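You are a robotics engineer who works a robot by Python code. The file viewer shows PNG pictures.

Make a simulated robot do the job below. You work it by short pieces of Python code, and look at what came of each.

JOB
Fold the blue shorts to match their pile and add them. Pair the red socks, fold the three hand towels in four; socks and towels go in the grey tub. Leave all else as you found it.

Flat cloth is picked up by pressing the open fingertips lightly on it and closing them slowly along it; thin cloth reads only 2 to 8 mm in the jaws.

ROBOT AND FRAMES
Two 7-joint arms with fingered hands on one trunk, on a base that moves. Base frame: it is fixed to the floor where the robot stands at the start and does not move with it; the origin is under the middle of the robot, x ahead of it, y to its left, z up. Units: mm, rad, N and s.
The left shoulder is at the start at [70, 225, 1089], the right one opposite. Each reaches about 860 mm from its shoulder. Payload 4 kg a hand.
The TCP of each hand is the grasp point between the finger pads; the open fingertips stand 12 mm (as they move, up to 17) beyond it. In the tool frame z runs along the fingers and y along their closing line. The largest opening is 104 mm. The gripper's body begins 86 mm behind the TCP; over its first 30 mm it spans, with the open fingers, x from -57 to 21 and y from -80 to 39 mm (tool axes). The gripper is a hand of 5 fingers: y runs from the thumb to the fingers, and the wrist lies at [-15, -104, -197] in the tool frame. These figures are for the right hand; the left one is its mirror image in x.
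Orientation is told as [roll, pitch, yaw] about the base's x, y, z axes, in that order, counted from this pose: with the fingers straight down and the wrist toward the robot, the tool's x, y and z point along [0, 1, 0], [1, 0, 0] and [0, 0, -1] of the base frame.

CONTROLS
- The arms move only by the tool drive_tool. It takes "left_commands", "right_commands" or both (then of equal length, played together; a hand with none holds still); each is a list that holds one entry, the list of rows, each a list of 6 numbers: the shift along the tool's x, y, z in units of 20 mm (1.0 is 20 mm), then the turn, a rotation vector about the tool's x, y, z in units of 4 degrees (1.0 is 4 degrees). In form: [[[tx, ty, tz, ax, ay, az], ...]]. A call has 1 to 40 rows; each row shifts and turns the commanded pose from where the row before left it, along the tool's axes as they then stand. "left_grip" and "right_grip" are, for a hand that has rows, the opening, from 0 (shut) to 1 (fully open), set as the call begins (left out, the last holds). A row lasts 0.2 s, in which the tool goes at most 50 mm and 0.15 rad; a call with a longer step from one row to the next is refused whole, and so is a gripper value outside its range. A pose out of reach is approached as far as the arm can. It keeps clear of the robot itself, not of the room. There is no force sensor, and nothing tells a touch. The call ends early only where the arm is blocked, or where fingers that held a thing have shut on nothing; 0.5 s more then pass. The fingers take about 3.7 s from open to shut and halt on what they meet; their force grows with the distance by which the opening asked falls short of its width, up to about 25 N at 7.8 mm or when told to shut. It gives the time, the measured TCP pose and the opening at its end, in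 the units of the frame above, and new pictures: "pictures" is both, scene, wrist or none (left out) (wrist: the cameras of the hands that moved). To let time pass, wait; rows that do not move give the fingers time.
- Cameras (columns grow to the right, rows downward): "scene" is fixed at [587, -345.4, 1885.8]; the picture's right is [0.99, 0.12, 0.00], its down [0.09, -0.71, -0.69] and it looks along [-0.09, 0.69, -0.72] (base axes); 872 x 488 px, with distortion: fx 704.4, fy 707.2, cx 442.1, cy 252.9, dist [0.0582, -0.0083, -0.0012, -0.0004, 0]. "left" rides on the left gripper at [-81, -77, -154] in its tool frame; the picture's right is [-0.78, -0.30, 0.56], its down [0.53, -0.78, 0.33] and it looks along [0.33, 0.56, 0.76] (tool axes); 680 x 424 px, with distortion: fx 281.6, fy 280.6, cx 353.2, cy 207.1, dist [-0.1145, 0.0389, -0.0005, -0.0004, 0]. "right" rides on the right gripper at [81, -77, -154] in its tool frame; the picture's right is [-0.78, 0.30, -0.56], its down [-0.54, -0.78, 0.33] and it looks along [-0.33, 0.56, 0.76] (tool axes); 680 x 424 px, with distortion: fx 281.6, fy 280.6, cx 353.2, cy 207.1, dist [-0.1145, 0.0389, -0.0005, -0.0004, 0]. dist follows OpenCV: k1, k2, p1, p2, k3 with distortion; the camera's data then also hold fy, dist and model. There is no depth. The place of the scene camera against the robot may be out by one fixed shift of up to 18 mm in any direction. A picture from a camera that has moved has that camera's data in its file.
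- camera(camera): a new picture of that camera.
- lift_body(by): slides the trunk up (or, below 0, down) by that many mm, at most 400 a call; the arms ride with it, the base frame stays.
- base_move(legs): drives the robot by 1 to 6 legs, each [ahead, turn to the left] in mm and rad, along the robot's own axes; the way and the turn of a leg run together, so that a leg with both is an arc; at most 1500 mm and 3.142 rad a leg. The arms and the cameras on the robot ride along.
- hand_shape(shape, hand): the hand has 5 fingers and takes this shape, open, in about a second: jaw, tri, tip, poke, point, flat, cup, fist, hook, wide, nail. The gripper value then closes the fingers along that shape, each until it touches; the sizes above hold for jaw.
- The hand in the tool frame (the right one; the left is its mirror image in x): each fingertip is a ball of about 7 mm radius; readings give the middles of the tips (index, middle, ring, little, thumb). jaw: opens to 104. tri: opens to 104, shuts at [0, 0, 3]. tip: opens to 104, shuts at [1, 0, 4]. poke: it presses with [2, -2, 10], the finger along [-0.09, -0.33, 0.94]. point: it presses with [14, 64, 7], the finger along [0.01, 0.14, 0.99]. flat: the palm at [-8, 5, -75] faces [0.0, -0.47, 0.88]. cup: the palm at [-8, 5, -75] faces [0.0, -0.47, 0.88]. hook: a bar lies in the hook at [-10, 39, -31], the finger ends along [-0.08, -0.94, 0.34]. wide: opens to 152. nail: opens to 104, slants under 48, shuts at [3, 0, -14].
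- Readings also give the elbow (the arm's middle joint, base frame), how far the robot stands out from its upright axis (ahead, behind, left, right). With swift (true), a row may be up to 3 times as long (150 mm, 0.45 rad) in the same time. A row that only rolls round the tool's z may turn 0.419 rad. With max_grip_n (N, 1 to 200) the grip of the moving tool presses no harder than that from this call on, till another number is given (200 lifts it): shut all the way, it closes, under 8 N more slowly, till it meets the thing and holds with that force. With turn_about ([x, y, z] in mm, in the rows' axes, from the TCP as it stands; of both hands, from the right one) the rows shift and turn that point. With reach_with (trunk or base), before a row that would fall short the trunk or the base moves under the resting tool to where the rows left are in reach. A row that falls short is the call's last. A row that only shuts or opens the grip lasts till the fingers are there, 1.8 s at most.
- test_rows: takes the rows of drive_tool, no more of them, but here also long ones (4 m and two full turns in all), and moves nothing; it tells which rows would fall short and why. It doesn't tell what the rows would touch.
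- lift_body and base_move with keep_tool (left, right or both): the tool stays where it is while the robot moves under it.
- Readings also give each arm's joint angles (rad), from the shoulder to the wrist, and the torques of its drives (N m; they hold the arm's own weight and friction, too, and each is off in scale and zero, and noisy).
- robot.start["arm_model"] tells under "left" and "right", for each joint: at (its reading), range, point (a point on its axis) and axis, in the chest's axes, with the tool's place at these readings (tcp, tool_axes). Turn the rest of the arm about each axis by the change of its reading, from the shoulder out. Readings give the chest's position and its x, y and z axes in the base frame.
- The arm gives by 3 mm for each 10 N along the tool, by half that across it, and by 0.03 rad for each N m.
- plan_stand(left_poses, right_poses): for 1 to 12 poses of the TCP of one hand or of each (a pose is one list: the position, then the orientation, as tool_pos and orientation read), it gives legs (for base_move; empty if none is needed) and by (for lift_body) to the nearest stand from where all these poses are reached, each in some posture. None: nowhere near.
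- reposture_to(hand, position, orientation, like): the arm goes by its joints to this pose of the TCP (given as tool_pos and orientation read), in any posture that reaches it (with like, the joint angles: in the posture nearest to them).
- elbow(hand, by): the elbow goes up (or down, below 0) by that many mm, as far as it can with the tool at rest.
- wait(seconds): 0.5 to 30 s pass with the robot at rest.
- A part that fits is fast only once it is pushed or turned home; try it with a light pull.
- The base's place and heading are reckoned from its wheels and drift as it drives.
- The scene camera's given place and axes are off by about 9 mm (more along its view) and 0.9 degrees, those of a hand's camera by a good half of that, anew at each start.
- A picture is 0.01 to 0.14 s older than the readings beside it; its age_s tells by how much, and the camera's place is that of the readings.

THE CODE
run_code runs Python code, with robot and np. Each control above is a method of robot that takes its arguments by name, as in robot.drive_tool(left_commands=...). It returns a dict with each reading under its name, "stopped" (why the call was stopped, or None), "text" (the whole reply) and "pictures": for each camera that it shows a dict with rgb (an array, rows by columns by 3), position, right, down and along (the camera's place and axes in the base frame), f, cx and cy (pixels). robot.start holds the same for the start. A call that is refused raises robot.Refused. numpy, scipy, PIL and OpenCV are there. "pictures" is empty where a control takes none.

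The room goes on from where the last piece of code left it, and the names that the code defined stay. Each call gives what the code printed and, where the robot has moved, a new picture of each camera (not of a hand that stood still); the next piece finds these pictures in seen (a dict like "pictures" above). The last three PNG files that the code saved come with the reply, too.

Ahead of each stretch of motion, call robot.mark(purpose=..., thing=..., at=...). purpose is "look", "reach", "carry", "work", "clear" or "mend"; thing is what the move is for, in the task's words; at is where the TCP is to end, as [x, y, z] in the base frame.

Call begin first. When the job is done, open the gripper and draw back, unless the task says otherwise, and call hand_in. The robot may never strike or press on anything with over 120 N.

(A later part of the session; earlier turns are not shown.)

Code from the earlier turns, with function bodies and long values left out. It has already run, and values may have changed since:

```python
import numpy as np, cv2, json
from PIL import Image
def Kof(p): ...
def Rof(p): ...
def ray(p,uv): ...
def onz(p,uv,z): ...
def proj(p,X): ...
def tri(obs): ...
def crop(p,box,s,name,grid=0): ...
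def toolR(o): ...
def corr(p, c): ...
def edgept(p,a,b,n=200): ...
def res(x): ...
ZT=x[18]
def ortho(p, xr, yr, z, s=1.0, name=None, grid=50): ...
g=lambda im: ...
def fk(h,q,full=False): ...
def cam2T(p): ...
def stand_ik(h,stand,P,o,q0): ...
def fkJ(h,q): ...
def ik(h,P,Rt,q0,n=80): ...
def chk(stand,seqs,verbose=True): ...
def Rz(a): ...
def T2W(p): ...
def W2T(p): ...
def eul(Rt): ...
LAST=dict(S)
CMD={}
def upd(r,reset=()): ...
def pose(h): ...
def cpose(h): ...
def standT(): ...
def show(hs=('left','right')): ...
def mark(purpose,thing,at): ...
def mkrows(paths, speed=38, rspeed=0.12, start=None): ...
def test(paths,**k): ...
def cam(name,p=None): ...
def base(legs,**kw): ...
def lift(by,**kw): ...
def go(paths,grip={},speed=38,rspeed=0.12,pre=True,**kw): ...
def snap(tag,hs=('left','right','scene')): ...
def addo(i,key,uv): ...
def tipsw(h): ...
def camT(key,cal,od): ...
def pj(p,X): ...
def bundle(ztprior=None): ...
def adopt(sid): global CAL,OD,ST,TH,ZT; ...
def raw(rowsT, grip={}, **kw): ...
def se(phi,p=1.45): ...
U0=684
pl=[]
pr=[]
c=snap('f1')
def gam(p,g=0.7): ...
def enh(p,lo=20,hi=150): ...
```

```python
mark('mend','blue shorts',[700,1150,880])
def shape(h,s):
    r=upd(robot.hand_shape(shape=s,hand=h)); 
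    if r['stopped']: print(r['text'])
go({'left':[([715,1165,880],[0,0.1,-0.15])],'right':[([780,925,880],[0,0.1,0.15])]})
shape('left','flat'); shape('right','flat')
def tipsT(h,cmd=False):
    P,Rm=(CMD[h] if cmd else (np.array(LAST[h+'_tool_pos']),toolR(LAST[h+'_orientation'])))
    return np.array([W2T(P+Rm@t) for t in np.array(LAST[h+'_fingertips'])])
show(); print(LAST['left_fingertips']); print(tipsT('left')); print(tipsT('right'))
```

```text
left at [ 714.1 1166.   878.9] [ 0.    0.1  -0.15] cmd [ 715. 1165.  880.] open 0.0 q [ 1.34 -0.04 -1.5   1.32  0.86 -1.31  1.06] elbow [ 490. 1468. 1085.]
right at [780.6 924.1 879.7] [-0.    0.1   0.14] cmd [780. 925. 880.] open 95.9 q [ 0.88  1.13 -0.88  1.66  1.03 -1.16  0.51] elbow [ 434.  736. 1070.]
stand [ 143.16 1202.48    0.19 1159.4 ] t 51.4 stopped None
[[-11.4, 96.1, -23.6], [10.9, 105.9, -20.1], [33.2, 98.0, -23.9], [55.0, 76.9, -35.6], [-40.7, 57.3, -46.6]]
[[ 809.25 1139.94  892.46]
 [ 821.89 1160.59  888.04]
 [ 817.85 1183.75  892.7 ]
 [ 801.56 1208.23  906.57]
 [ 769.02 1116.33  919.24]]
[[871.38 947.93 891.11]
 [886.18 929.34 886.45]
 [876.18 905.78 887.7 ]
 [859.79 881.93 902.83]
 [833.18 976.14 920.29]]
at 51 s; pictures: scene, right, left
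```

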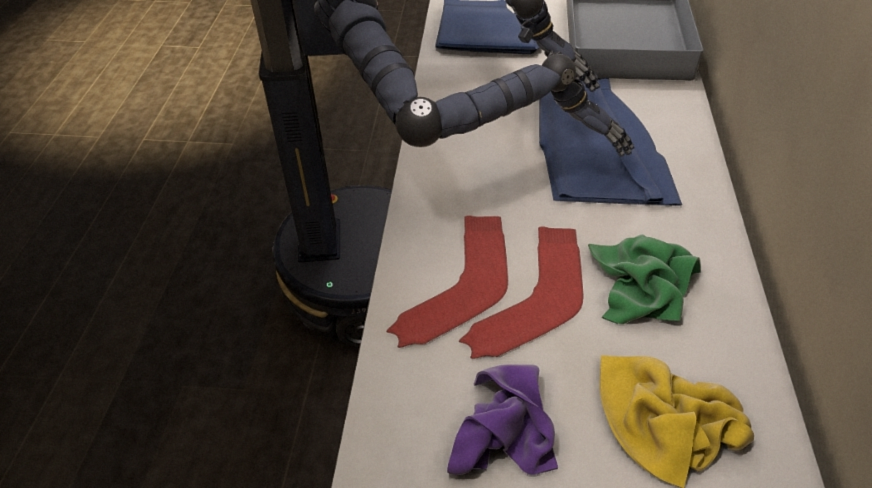

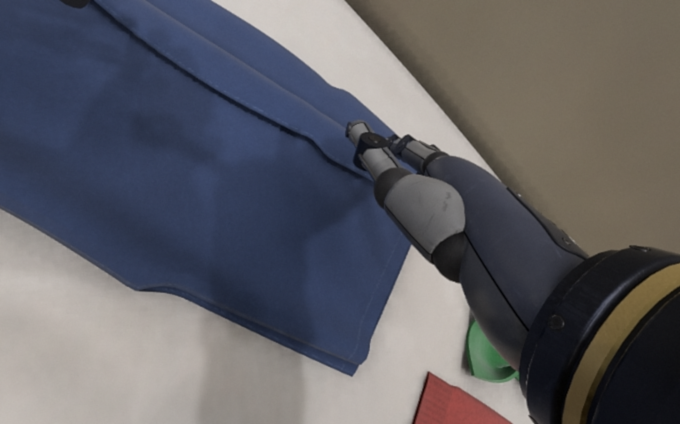

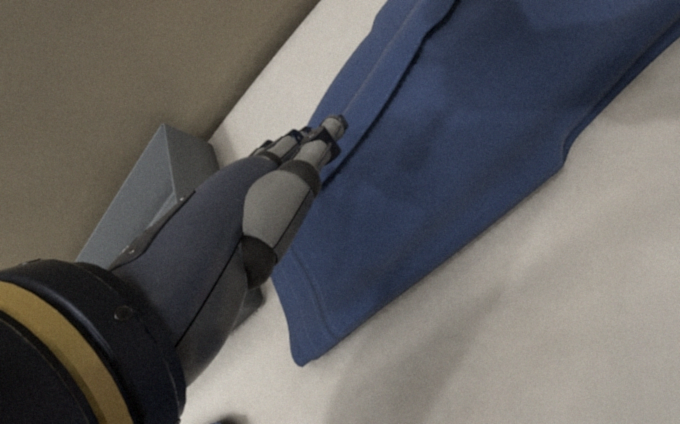

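```python
mark('mend','blue shorts',[910,950,806])
go({'left':[([703,1160,830],None,25),([706,1160,806],None,10),([720,1163,805.5],None,10),([845,1190,804.5],None,12),([860,1190,840],None,20),([810,1190,900],None,35)],
    'right':[([757,910,830],None,25),([760,910,807],None,10),([775,913,806.5],None,10),([910,940,805.5],None,12),([920,940,840],None,20),([860,920,900],None,35)]})
show()
c=snap('f1b'); ortho(enh(c['scene'],10,200),(600,1100),(750,1400),ZT+9,2,'a.png',50);
```

```text
N 23 left hand would fall short: row 17, 18, 19, 20 (row 17: the arm would meet the robot's body; short by 7.0 mm and 0.0 rad; another posture of the arm reaches the last pose; with reach_with the robot looks for a place from which the rows are in reach)
left fingertips at the last pose, as now bent (base frame): [[857.0, 1220.0, 913.0], [869.0, 1242.0, 908.0], [863.0, 1265.0, 913.0], [845.0, 1289.0, 927.0], [818.0, 1195.0, 940.0]]
right fingertips at the last pose, as now bent (base frame): [[915.0, 1002.0, 911.0], [931.0, 982.0, 907.0], [922.0, 959.0, 909.0], [908.0, 934.0, 924.0], [875.0, 1027.0, 941.0]]
Traceback (most recent call last):
  File "code27", line 3, in <module>
    go({'left':[([703,1160,830],None,25),([706,1160,806],None,10),([720,1163,805.5],None,10),([845,1190,804.5],None,12),([860,1190,840],None,20),([810,1190,900],None,35)],
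    ~~^^^^^^^^^^^^^^^^^^^^^^^^^^^^^^^^^^^^^^^^^^^^^^^^^^^^^^^^^^^^^^^^^^^^^^^^^^^^^^^^^^^^^^^^^^^^^^^^^^^^^^^^^^^^^^^^^^^^^^^^^^^^^^^^^^^^^^^^^^^^^^^^^^^^^^^^^^^^^^^^^^^^^
  File "code14", line 8, in go
    if 'every row is in reach' not in t: print('N',N,t); raise RuntimeError('would fall short; not moved')
                                                         ^^^^^^^^^^^^^^^^^^^^^^^^^^^^^^^^^^^^^^^^^^^^^^^^^
RuntimeError: would fall short; not moved
at 51 s; pictures: scene
```

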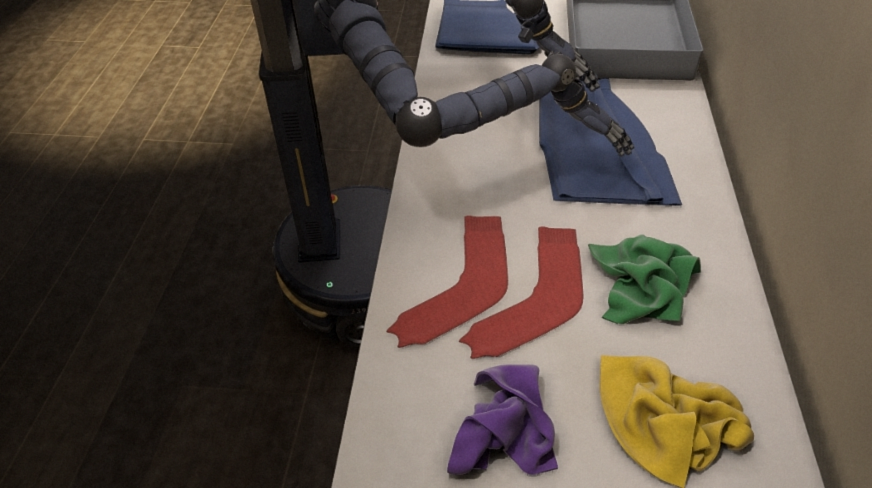

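```python
def at(h,loc,P,o,*sp): return (np.array(P,float)-toolR(o)@np.array(loc,float),o)+sp
ml=np.array(LAST['left_fingertips'][1]); mr=np.array(LAST['right_fingertips'][1])
oL=[0,0.05,-0.15]; oR=[0,0.05,0.15]; oL2=[0,-0.08,-0.15]; oR2=[0,-0.05,0.15]
go({'left':[at('left',ml,[812,1158,838],oL,25),at('left',ml,[815,1158,814],oL,10),at('left',ml,[828,1160,813],oL,10),at('left',ml,[952,1187,812],oL2,12),at('left',ml,[962,1188,850],oL2,20),at('left',ml,[900,1190,910],oL2,35)],
    'right':[at('right',mr,[865,915,838],oR,25),at('right',mr,[868,915,814],oR,10),at('right',mr,[882,918,813],oR,10),at('right',mr,[1012,945,812],oR2,12),at('right',mr,[1022,945,850],oR2,20),at('right',mr,[950,920,910],oR2,35)]})
show()
c=snap('f1b'); ortho(enh(c['scene'],10,200),(600,1100),(750,1400),ZT+9,2,'a.png',50);
```

```text
left at [ 794.3 1196.3  880.8] [ 0.   -0.07 -0.15] cmd [ 795.6 1194.8  881.5] open 0.0 q [ 1.35 -0.02 -1.52  1.15  0.76 -1.08  0.99] elbow [ 490. 1475. 1088.]
right at [847.3 912.8 887.4] [-0.   -0.05  0.15] cmd [846.6 914.4 887.8] open 95.9 q [ 0.92  1.04 -0.87  1.47  0.99 -1.    0.41] elbow [ 453.  754. 1060.]
stand [ 143.16 1202.48    0.19 1158.7 ] t 56.9 stopped None
at 57 s; pictures: scene, right, left, a.png
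```

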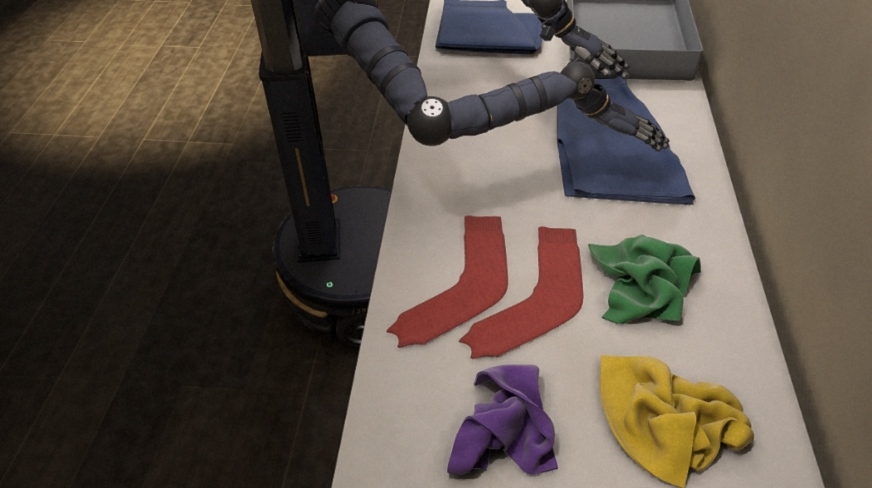

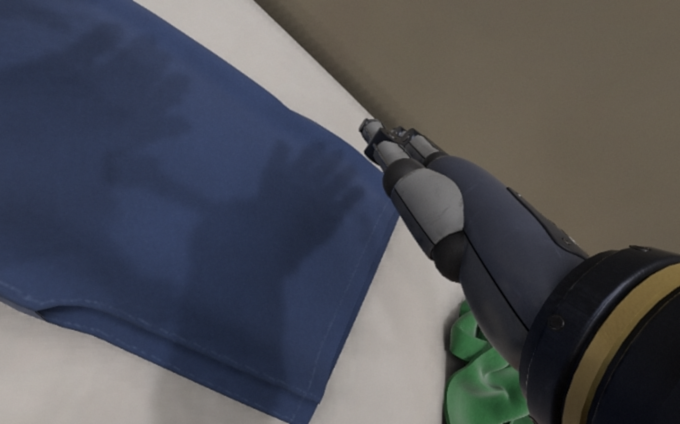

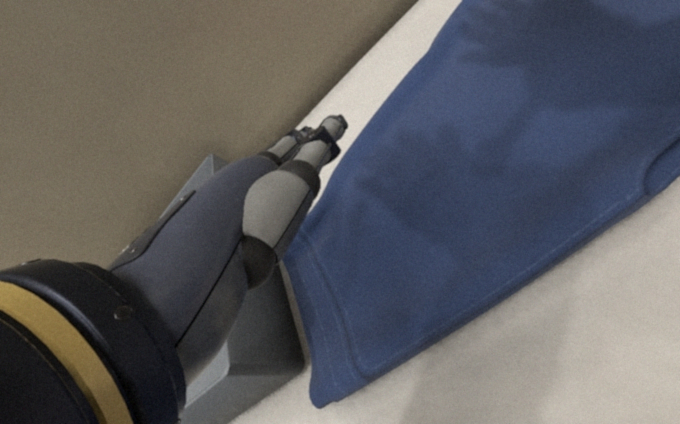

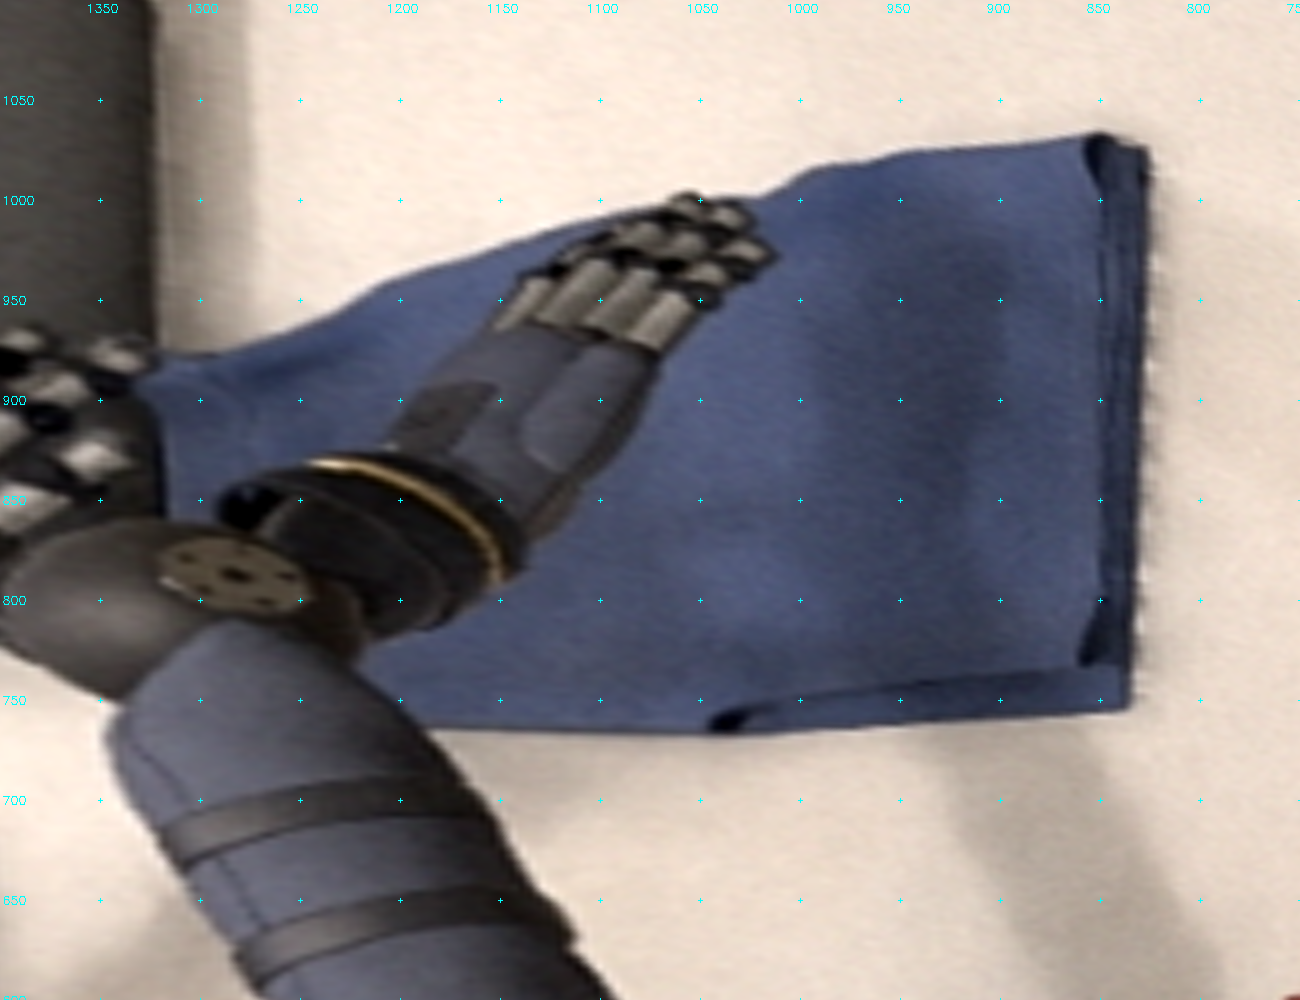

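```python
ortho(enh(c['right'],10,200),(680,1080),(780,1250),ZT+12,2.6,'a.png',25)
ortho(enh(c['left'],10,200),(680,1080),(880,1380),ZT+12,2.6,'b.png',25)
crop(enh(c['scene']),(540,110,710,220),8,'c.png')
```

```text
at 57 s; pictures: a.png, b.png, c.png
```

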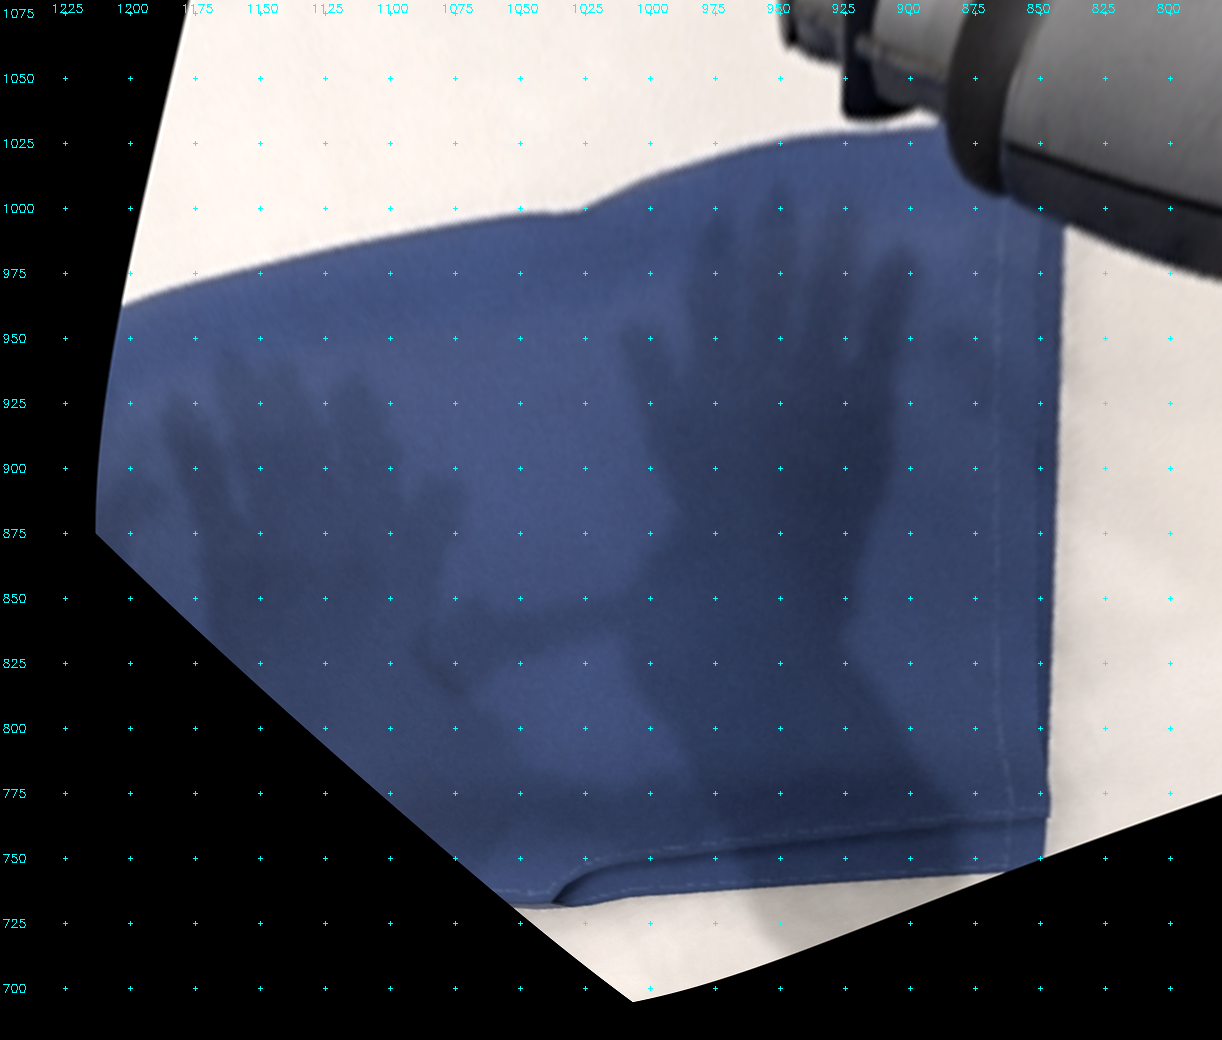

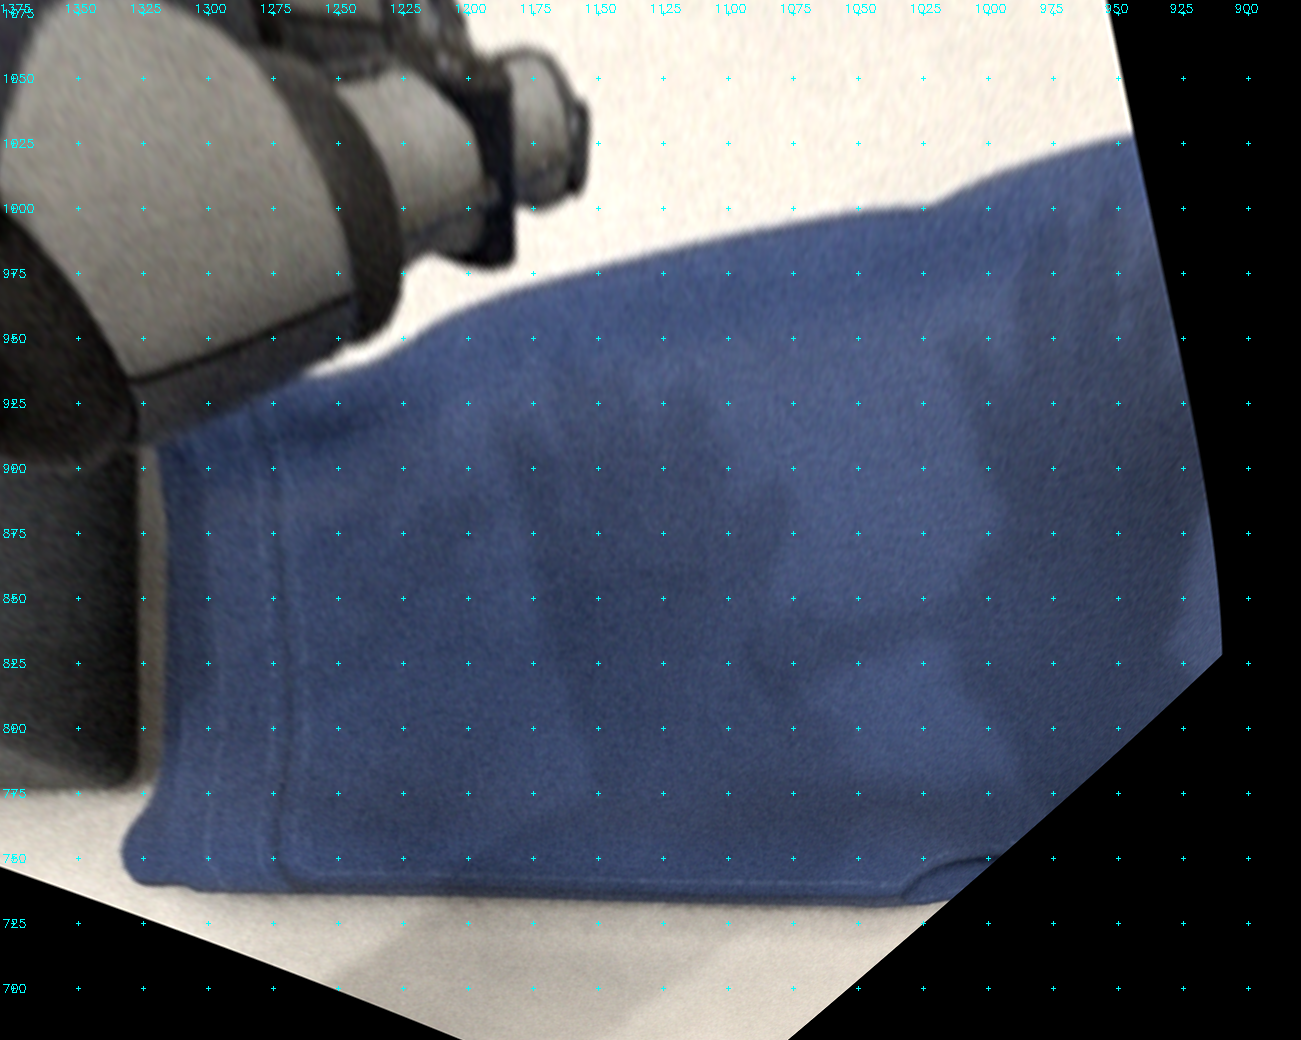

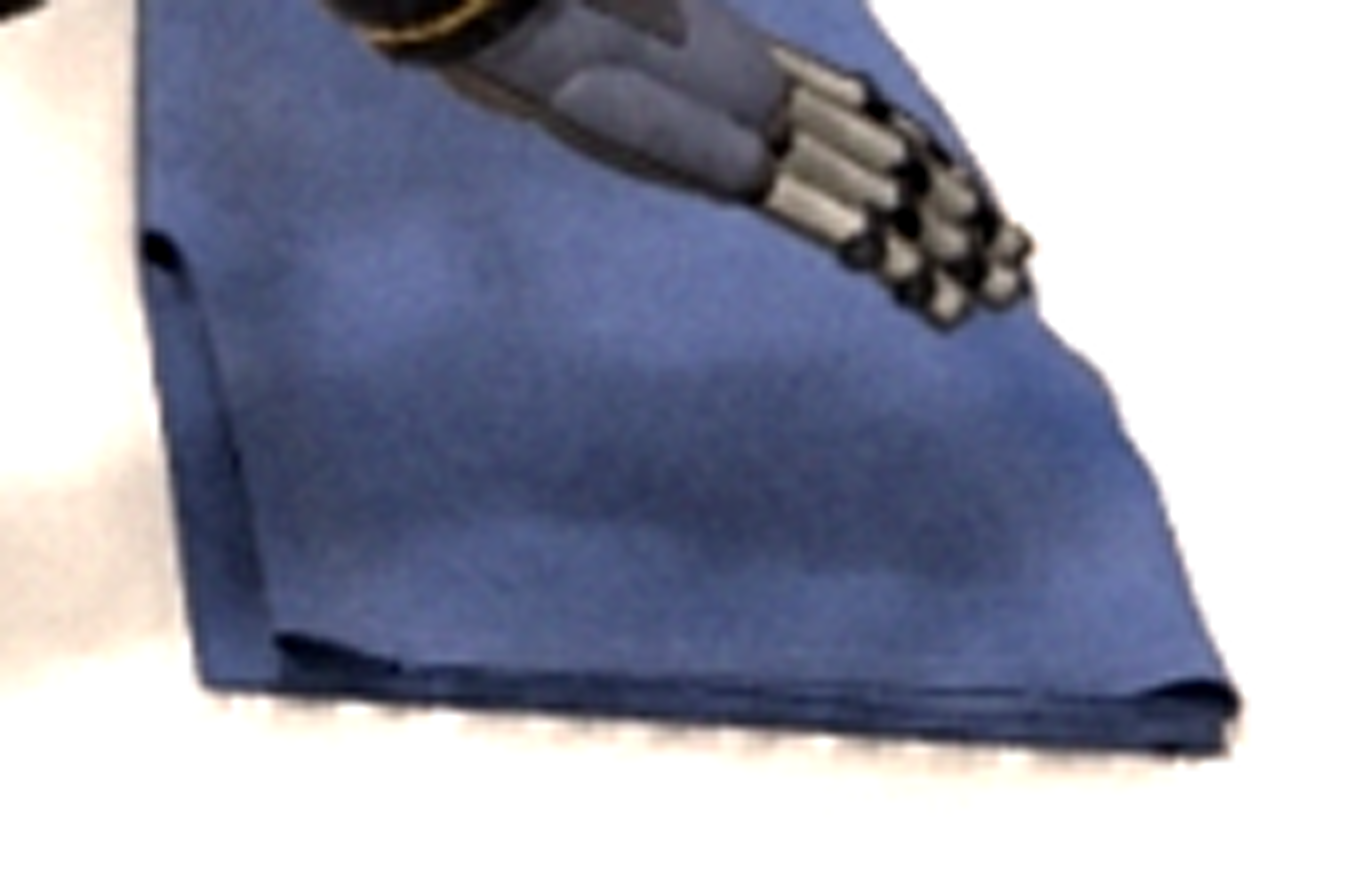

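```python
for d in (60,90):
  st=np.array([143+d*np.cos(.19),1202+d*np.sin(.19)])
  for yl,yr,rl in((-1.5,1.5,0),(-1.4,1.4,.1)):
    F2a={'left':[([770,1043,818],[rl,0,yl])],'right':[([965,1043,818],[-rl,0,yr])]}
    F2c={'left':[([770,1043,1100],[rl,0,yl])],'right':[([965,1043,1100],[-rl,0,yr])]}
    print(d,yl,rl,[[(round(chk((*st,a,z),F2a,False)),round(chk((*st,a,z),F2c,False))) for z in(1100,1159)] for a in(.1,.19,.3)])
  F2b={'left':[([435,1730,1090],[0,0,-1.3]),([435,1580,960],[0,.1,-1.3]),([435,1450,850],[0,.3,-1.3])],
  'right':[([630,1730,1090],[0,-.4,1.5]),([630,1580,960],[0,-.4,1.5]),([630,1450,850],[0,-.5,1.5])]}
  print('  lay',[round(chk((*st,a,1159),F2b,False)) for a in(.4,.5,.6,.7,.8)])
st=(143+80*np.cos(.19),1202+80*np.sin(.19))
chk((*st,.19,1159),{'left':[([770,1043,818],[0.05,0,-1.45])],'right':[([965,1043,818],[-0.05,0,1.45])]}); chk((*st,.6,1159),F2b)
```

```text
60 -1.5 0 [[(30, 79), (48, 42)], [(49, 93), (79, 68)], [(134, 137), (217, 147)]]
60 -1.4 0.1 [[(10, 26), (17, 16)], [(0, 47), (12, 8)], [(101, 114), (123, 110)]]
  lay [0, 0, 0, 0, 0]
90 -1.5 0 [[(11, 27), (18, 17)], [(0, 52), (20, 15)], [(104, 112), (125, 112)]]
90 -1.4 0.1 [[(0, 8), (0, 0)], [(0, 0), (0, 0)], [(61, 94), (80, 70)]]
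  lay [1, 0, 0, 0, 0]
left [770, 1043, 818] [0.05, 0, -1.45] [ 1.25 -0.35 -1.54  0.71  1.64 -0.88 -0.74] 4.9 elbow z 1063
right [965, 1043, 818] [-0.05, 0, 1.45] [ 1.28  0.32 -0.48  0.13  1.22 -1.36 -1.67] 2.3 elbow z 1085
left [435, 1730, 1090] [0, 0, -1.3] [ 1.82  1.09 -1.53  1.51  2.32 -1.72 -1.31] 0.0 elbow z 1202
left [435, 1580, 960] [0, 0.1, -1.3] [ 1.16  1.02 -1.05  2.1   1.89 -1.46 -0.86] 0.0 elbow z 1094
left [435, 1450, 850] [0, 0.3, -1.3] [ 1.1   0.67 -1.42  2.28  1.31 -1.37 -0.35] 0.0 elbow z 1039
right [630, 1730, 1090] [0, -0.4, 1.5] [ 1.43  0.01 -1.12  1.26  1.   -0.94  0.31] 0.0 elbow z 1122
right [630, 1580, 960] [0, -0.4, 1.5] [ 0.92  0.39 -0.97  1.88  0.75 -1.    0.32] 0.0 elbow z 979
right [630, 1450, 850] [0, -0.5, 1.5] [ 0.51  0.82 -0.97  2.11  0.61 -0.54  0.28] 0.0 elbow z 956
at 57 s; pictures: none, as the robot has not moved
```

```python
mark('reach','blue shorts',[965,1043,850])
shape('left','jaw'); shape('right','jaw')
base([[120,-0.05]])
show()
oL=[0.03,0,-1.5]; oR=[-0.03,0,1.5]
go({'left':[([800,1120,895],[0,0,-0.9]),([770,1043,865],oL)],'right':[([965,980,895],[0,0,0.9]),([965,1043,865],oR)]},grip={'left':64,'right':64})
show()
c=snap('p2')
ortho(enh(c['right'],10,200),(680,1080),(880,1380),ZT+12,2.4,'a.png',25)
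ortho(enh(c['left'],10,200),(680,1080),(780,1280),ZT+12,2.4,'b.png',25)
ortho(enh(c['scene'],10,200),(680,1080),(780,1380),ZT+12,2.0,'c.png',25);
```

```text
left at [ 913.6 1184.7  879.1] [ 0.01 -0.07 -0.2 ] cmd [ 913.6 1184.7  879.1] open 97.8 q [ 1.35 -0.02 -1.52  1.15  0.76 -1.07  0.99] elbow [ 622. 1477. 1088.]
right at [952.1 899.7 886.1] [-0.   -0.05  0.1 ] cmd [952.1 899.7 886.1] open 103.5 q [ 0.92  1.04 -0.87  1.47  0.98 -1.    0.41] elbow [ 550.  758. 1060.]
stand [ 263.73 1222.38    0.14 1158.7 ] t 60.5 stopped None
left at [ 768.5 1042.4  865.8] [ 0.03  0.   -1.5 ] cmd [ 770. 1043.  865.] open 64.4 q [ 1.28 -0.2  -1.46  1.06  1.49 -0.97 -0.48] elbow [ 615. 1416. 1069.]
right at [ 963.8 1043.7  866.7] [-0.03  0.    1.5 ] cmd [ 965. 1043.  865.] open 63.7 q [ 1.18  0.53 -0.86  0.7   1.6  -1.44 -1.35] elbow [ 657.  899. 1061.]
stand [ 263.73 1222.38    0.14 1158.7 ] t 63.9 stopped None
at 64 s; pictures: scene, right, left, a.png, b.png, c.png
```

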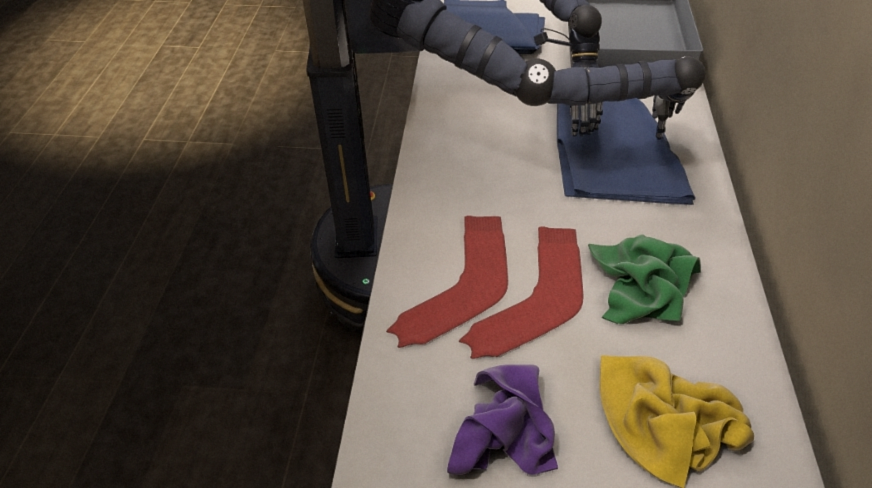

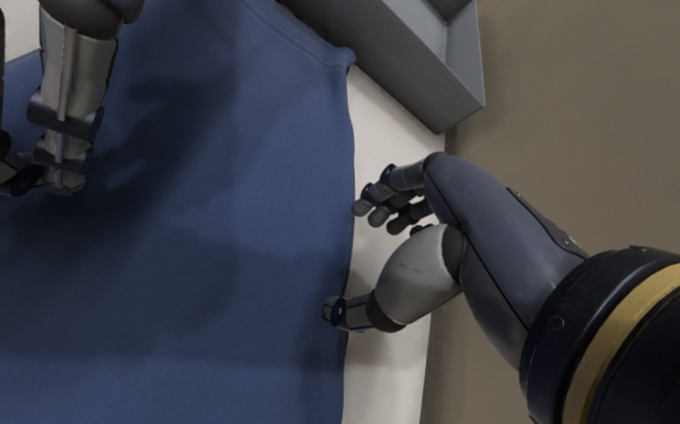

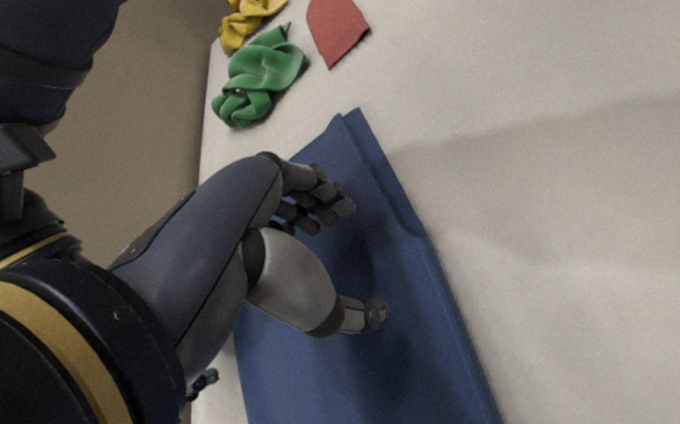

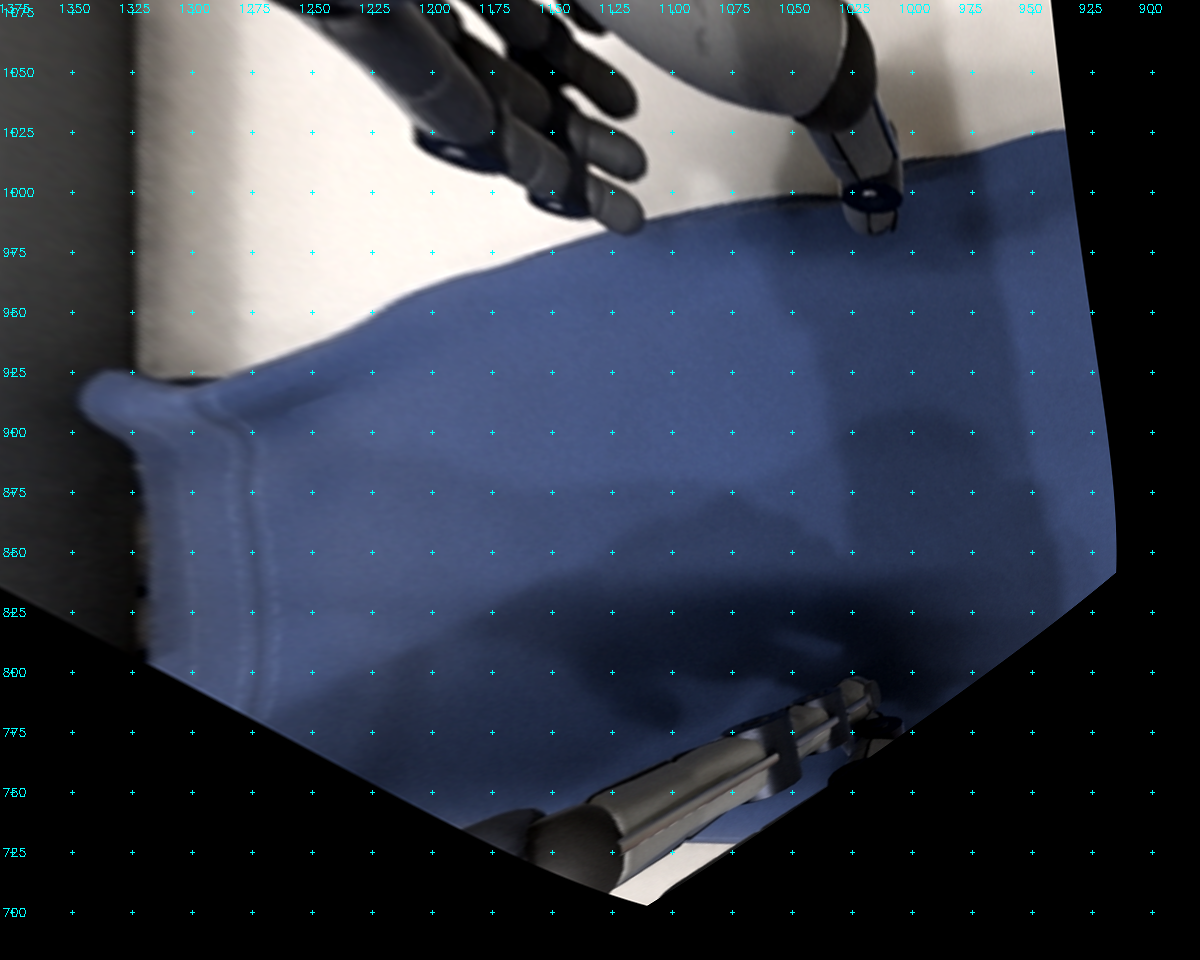

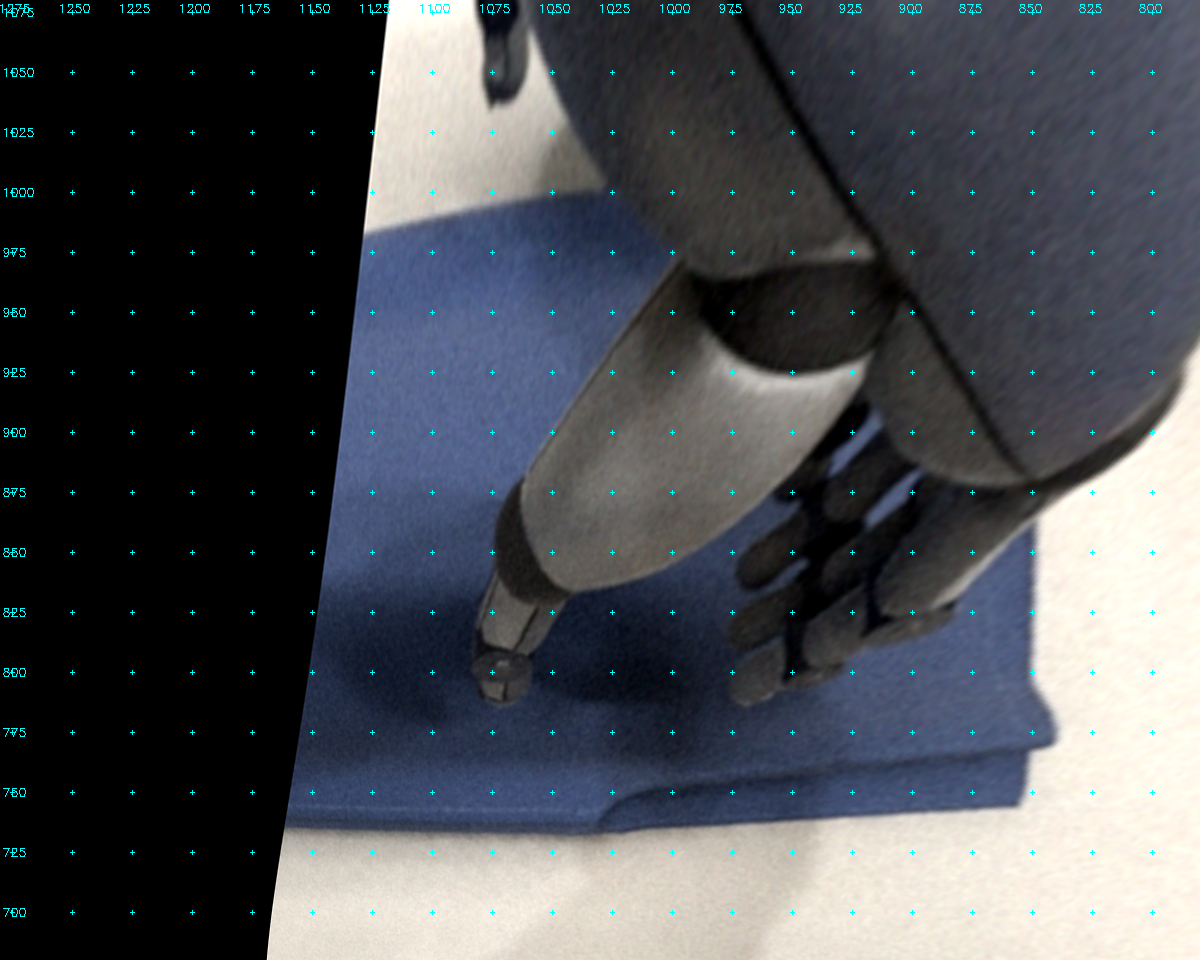

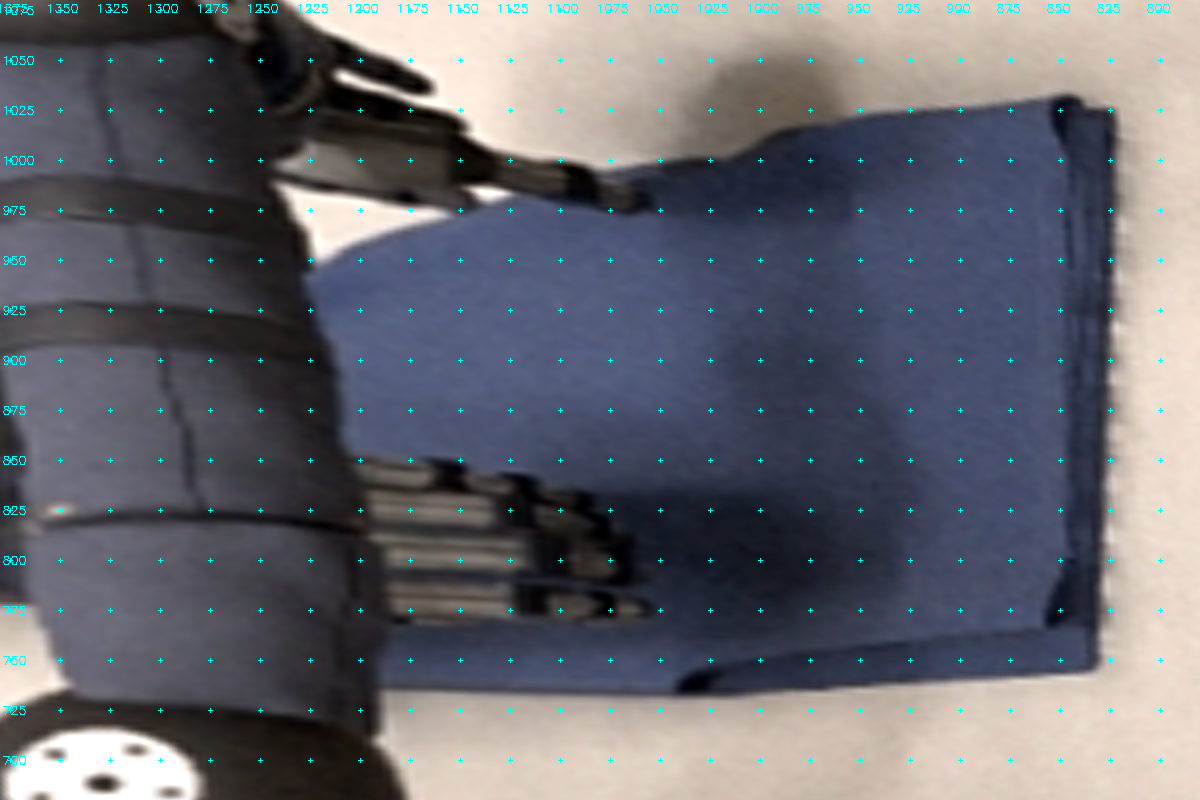

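```python
oL=[0.0,0,-1.53]; oR=[0.0,0,1.53]
mark('reach','blue shorts',[960,1043,813])
go({'left':[([772,1043,830],oL,20),([772,1043,812.5],oL,7)],'right':[([960,1043,830],oR,20),([960,1043,812.5],oR,7)]})
show()
mark('work','blue shorts',[960,1043,813])
raw({'left':[[0,0,0]]*13,'right':[[0,0,0]]*13},grip={'left':0,'right':0})
show(); print(LAST['left_fingertips'],LAST['right_fingertips'])
```

```text
left at [ 770.9 1042.1  815.9] [ 0.   -0.   -1.53] cmd [ 772.  1043.   812.5] open 64.2 q [ 1.2  -0.25 -1.48  0.92  1.54 -0.94 -0.65] elbow [ 604. 1401. 1045.]
right at [ 958.6 1043.9  815.9] [-0.   -0.    1.53] cmd [ 960.  1043.   812.5] open 63.7 q [ 1.16  0.45 -0.86  0.52  1.6  -1.42 -1.51] elbow [ 661.  923. 1049.]
stand [ 263.73 1222.38    0.14 1158.6 ] t 65.5 stopped None
left at [ 771.4 1043.3  817.3] [ 0.01 -0.   -1.53] cmd [ 772.  1043.   812.5] open 0.0 q [ 1.2  -0.24 -1.48  0.92  1.54 -0.94 -0.64] elbow [ 604. 1402. 1046.]
right at [ 958.5 1044.   817.5] [-0.   -0.    1.53] cmd [ 960.  1043.   812.5] open 0.7 q [ 1.16  0.45 -0.86  0.52  1.59 -1.42 -1.5 ] elbow [ 661.  923. 1050.]
stand [ 263.73 1222.38    0.14 1158.6 ] t 71.0 stopped None
[[-7.6, 2.9, 4.4], [9.1, 3.5, 5.2], [27.9, 0.5, 1.2], [42.5, 2.1, -11.8], [0.3, -17.2, 3.5]] [[7.4, 2.6, 4.3], [-11.4, 4.4, 4.0], [-27.4, 0.5, 1.4], [-43.5, 40.5, -11.8], [0.7, -16.5, 2.6]]
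at 71 s; pictures: scene, right, left
```

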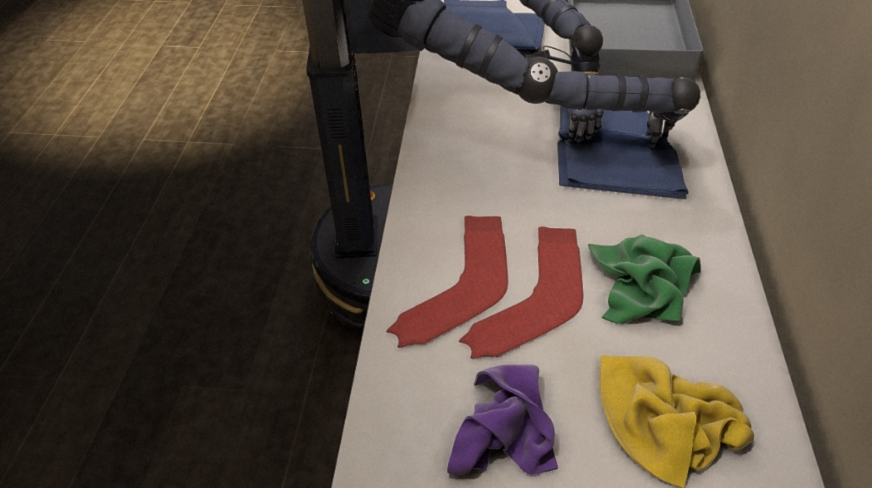

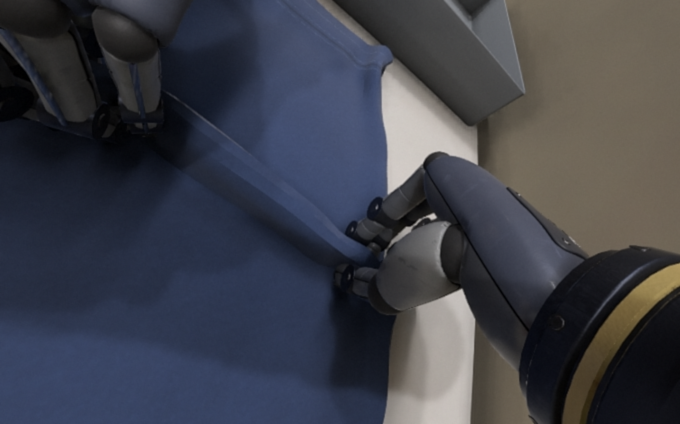

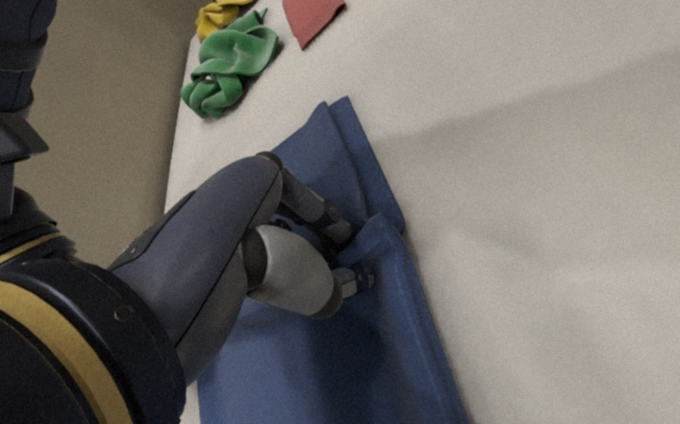

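```python
mark('work','blue shorts',[950,1050,1115])
go({'left':[([772,1043,860],None,12),([766,1045,980],None,25),([755,1050,1115],None,30)],'right':[([960,1043,860],None,12),([954,1045,980],None,25),([943,1050,1115],None,30)]})
show(); print(LAST['left_fingertips'],LAST['right_fingertips'])
```

```text
left at [ 753.5 1050.  1115.8] [ 0.   -0.   -1.53] cmd [ 755. 1050. 1115.] open 0.0 q [ 1.87 -0.19 -1.48  1.04  2.08 -1.15 -0.45] elbow [ 613. 1421. 1255.]
right at [ 941.3 1050.5 1116.4] [0.   0.   1.53] cmd [ 943. 1050. 1115.] open 0.5 q [ 1.61  0.52 -0.87  0.72  1.65 -1.81 -1.09] elbow [ 674.  905. 1182.]
stand [ 263.73 1222.38    0.14 1158.3 ] t 74.5 stopped None
[[-7.6, 2.9, 4.4], [9.1, 3.5, 5.2], [28.0, 1.2, 0.0], [42.5, 2.1, -11.8], [-0.2, -16.4, 3.3]] [[7.4, 2.6, 4.3], [-11.4, 4.4, 4.0], [-27.4, 0.5, 1.4], [-43.5, 40.5, -11.8], [0.7, -16.5, 2.6]]
at 75 s; pictures: scene, right, left
```

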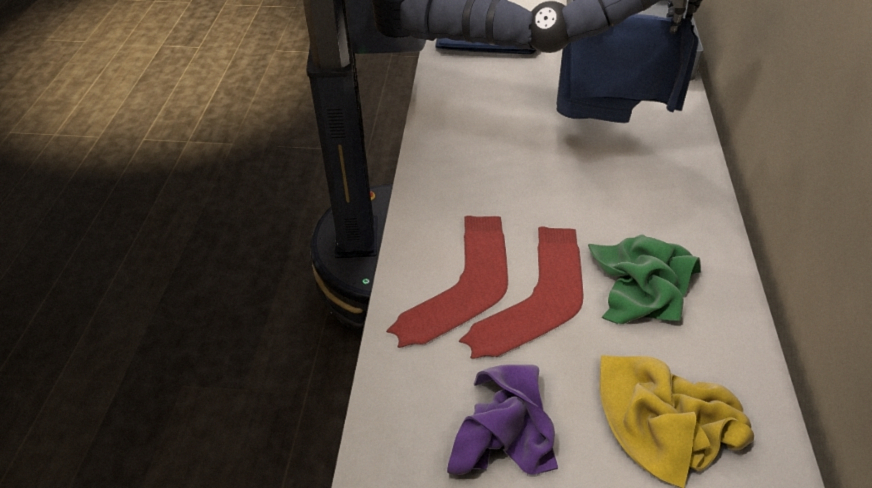

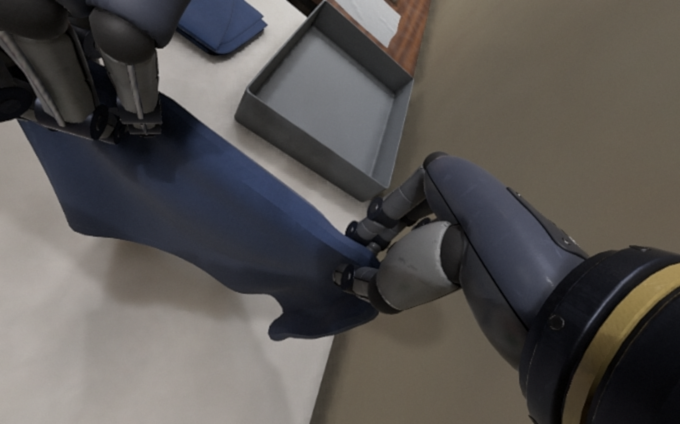

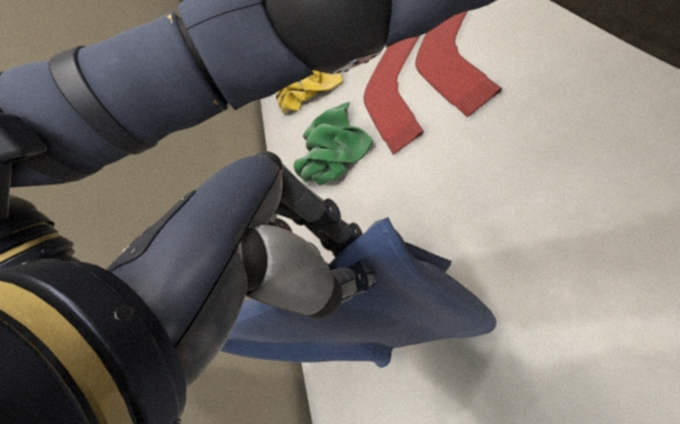

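```python
c=snap('h2')
def vplane(p,v,ur,zr,s,name,grid=50,axis=1):
    us=np.arange(ur[0],ur[1],1/s); zs=np.arange(zr[1],zr[0],-1/s); U,Z=np.meshgrid(us,zs)
    W=(np.stack([U,np.full_like(U,v),Z],-1) if axis==1 else np.stack([np.full_like(U,v),U,Z],-1)).reshape(-1,3); cc=(W-p['position'])@Rof(p).T
    zz=np.maximum(cc[:,2],1e-3); a=cc[:,0]/zz;b=cc[:,1]/zz;r2=a*a+b*b;k1,k2,p1,p2,k3=p['dist'];f=1+k1*r2+k2*r2*r2
    uu=a*f*p['f']+p['cx']; vv=b*f*p['fy']+p['cy']; uu[(cc[:,2]<1)|(r2>4)]=-99
    g=cv2.remap(p['rgb'],uu.reshape(U.shape).astype(np.float32),vv.reshape(U.shape).astype(np.float32),cv2.INTER_CUBIC)
    for zz in range(int(np.ceil(zr[0]/grid))*grid,int(zr[1]),grid):
        r=int((zr[1]-zz)*s); cv2.putText(g,str(zz),(2,r+4),0,.4,(0,255,255),1)
        for x in range(int(np.ceil(ur[0]/grid))*grid,int(ur[1]),grid):
            cv2.drawMarker(g,(int((x-ur[0])*s),r),(0,255,255),cv2.MARKER_CROSS,5,1); cv2.putText(g,str(x),(int((x-ur[0])*s)-14,12),0,.4,(0,255,255),1)
    Image.fromarray(g).save(name)
vplane(enh(c['scene'],0,130),1050,(650,1050),(800,1170),2.8,'a.png')
st=standT(); print(st)
for back,turn in((100,.45),(60,.45),(100,.55)):
    a=st[2]+turn/2; s2=(st[0]-back*np.cos(a),st[1]-back*np.sin(a),st[2]+turn,1159); print(np.round(s2,2))
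    F2b={'left':[([440,1725,1110],[0,0,-1.4]),([440,1580,960],[0,.1,-1.4]),([440,1450,850],[0,.3,-1.4])],
  'right':[([630,1725,1110],[0,-.2,1.5]),([630,1580,960],[0,-.3,1.5]),([630,1450,850],[0,-.4,1.5])]}
    chk(s2,F2b)
```

```text
[ 263.73 1222.38    0.14 1158.3 ]
[ 170.17 1187.1     0.59 1159.  ]
left [440, 1725, 1110] [0, 0, -1.4] [ 1.94  0.87 -1.72  1.18  2.4  -1.8  -1.52] 0.0 elbow z 1239
left [440, 1580, 960] [0, 0.1, -1.4] [ 1.3   0.91 -1.2   1.84  1.93 -1.51 -1.06] 0.0 elbow z 1108
left [440, 1450, 850] [0, 0.3, -1.4] [ 1.14  0.63 -1.38  2.06  1.43 -1.38 -0.61] 0.0 elbow z 1046
right [630, 1725, 1110] [0, -0.2, 1.5] [ 1.74 -0.23 -1.39  0.57  1.64 -0.95 -0.13] 0.0 elbow z 1216
right [630, 1580, 960] [0, -0.3, 1.5] [ 1.05  0.29 -0.97  1.59  0.92 -1.02  0.14] 0.0 elbow z 1009
right [630, 1450, 850] [0, -0.4, 1.5] [ 0.66  0.69 -0.96  1.9   0.88 -0.67  0.05] 0.0 elbow z 957
[ 207.59 1201.21    0.59 1159.  ]
left [440, 1725, 1110] [0, 0, -1.4] [ 1.96  1.   -1.7   1.37  2.4  -1.78 -1.45] 0.0 elbow z 1231
left [440, 1580, 960] [0, 0.1, -1.4] [ 1.24  1.   -1.13  1.99  1.93 -1.49 -1.01] 0.0 elbow z 1104
left [440, 1450, 850] [0, 0.3, -1.4] [ 1.11  0.68 -1.4   2.2   1.38 -1.38 -0.52] 0.0 elbow z 1043
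right [630, 1725, 1110] [0, -0.2, 1.5] [ 1.69 -0.13 -1.32  0.87  1.42 -0.99  0.11] 0.0 elbow z 1204
right [630, 1580, 960] [0, -0.3, 1.5] [ 1.02  0.31 -1.    1.74  0.84 -1.07  0.27] 0.0 elbow z 1002
right [630, 1450, 850] [0, -0.4, 1.5] [ 0.62  0.73 -0.99  2.04  0.73 -0.69  0.21] 0.0 elbow z 955
[ 172.05 1182.47    0.69 1159.  ]
left [440, 1725, 1110] [0, 0, -1.4] [ 1.91  0.69 -1.71  1.04  2.42 -1.82 -1.59] 0.0 elbow z 1244
left [440, 1580, 960] [0, 0.1, -1.4] [ 1.36  0.76 -1.27  1.74  1.94 -1.51 -1.11] 0.0 elbow z 1113
left [440, 1450, 850] [0, 0.3, -1.4] [ 1.17  0.51 -1.42  1.98  1.45 -1.39 -0.67] 0.0 elbow z 1047
right [630, 1725, 1110] [0, -0.2, 1.5] [ 1.62 -0.07 -1.14  0.79  1.29 -1.06  0.01] 0.0 elbow z 1185
right [630, 1580, 960] [0, -0.3, 1.5] [ 1.    0.4  -0.92  1.68  0.89 -1.05  0.19] 0.0 elbow z 1003
right [630, 1450, 850] [0, -0.4, 1.5] [ 0.59  0.81 -0.89  1.98  0.82 -0.65  0.15] 0.0 elbow z 966
at 78 s; pictures: a.png
```

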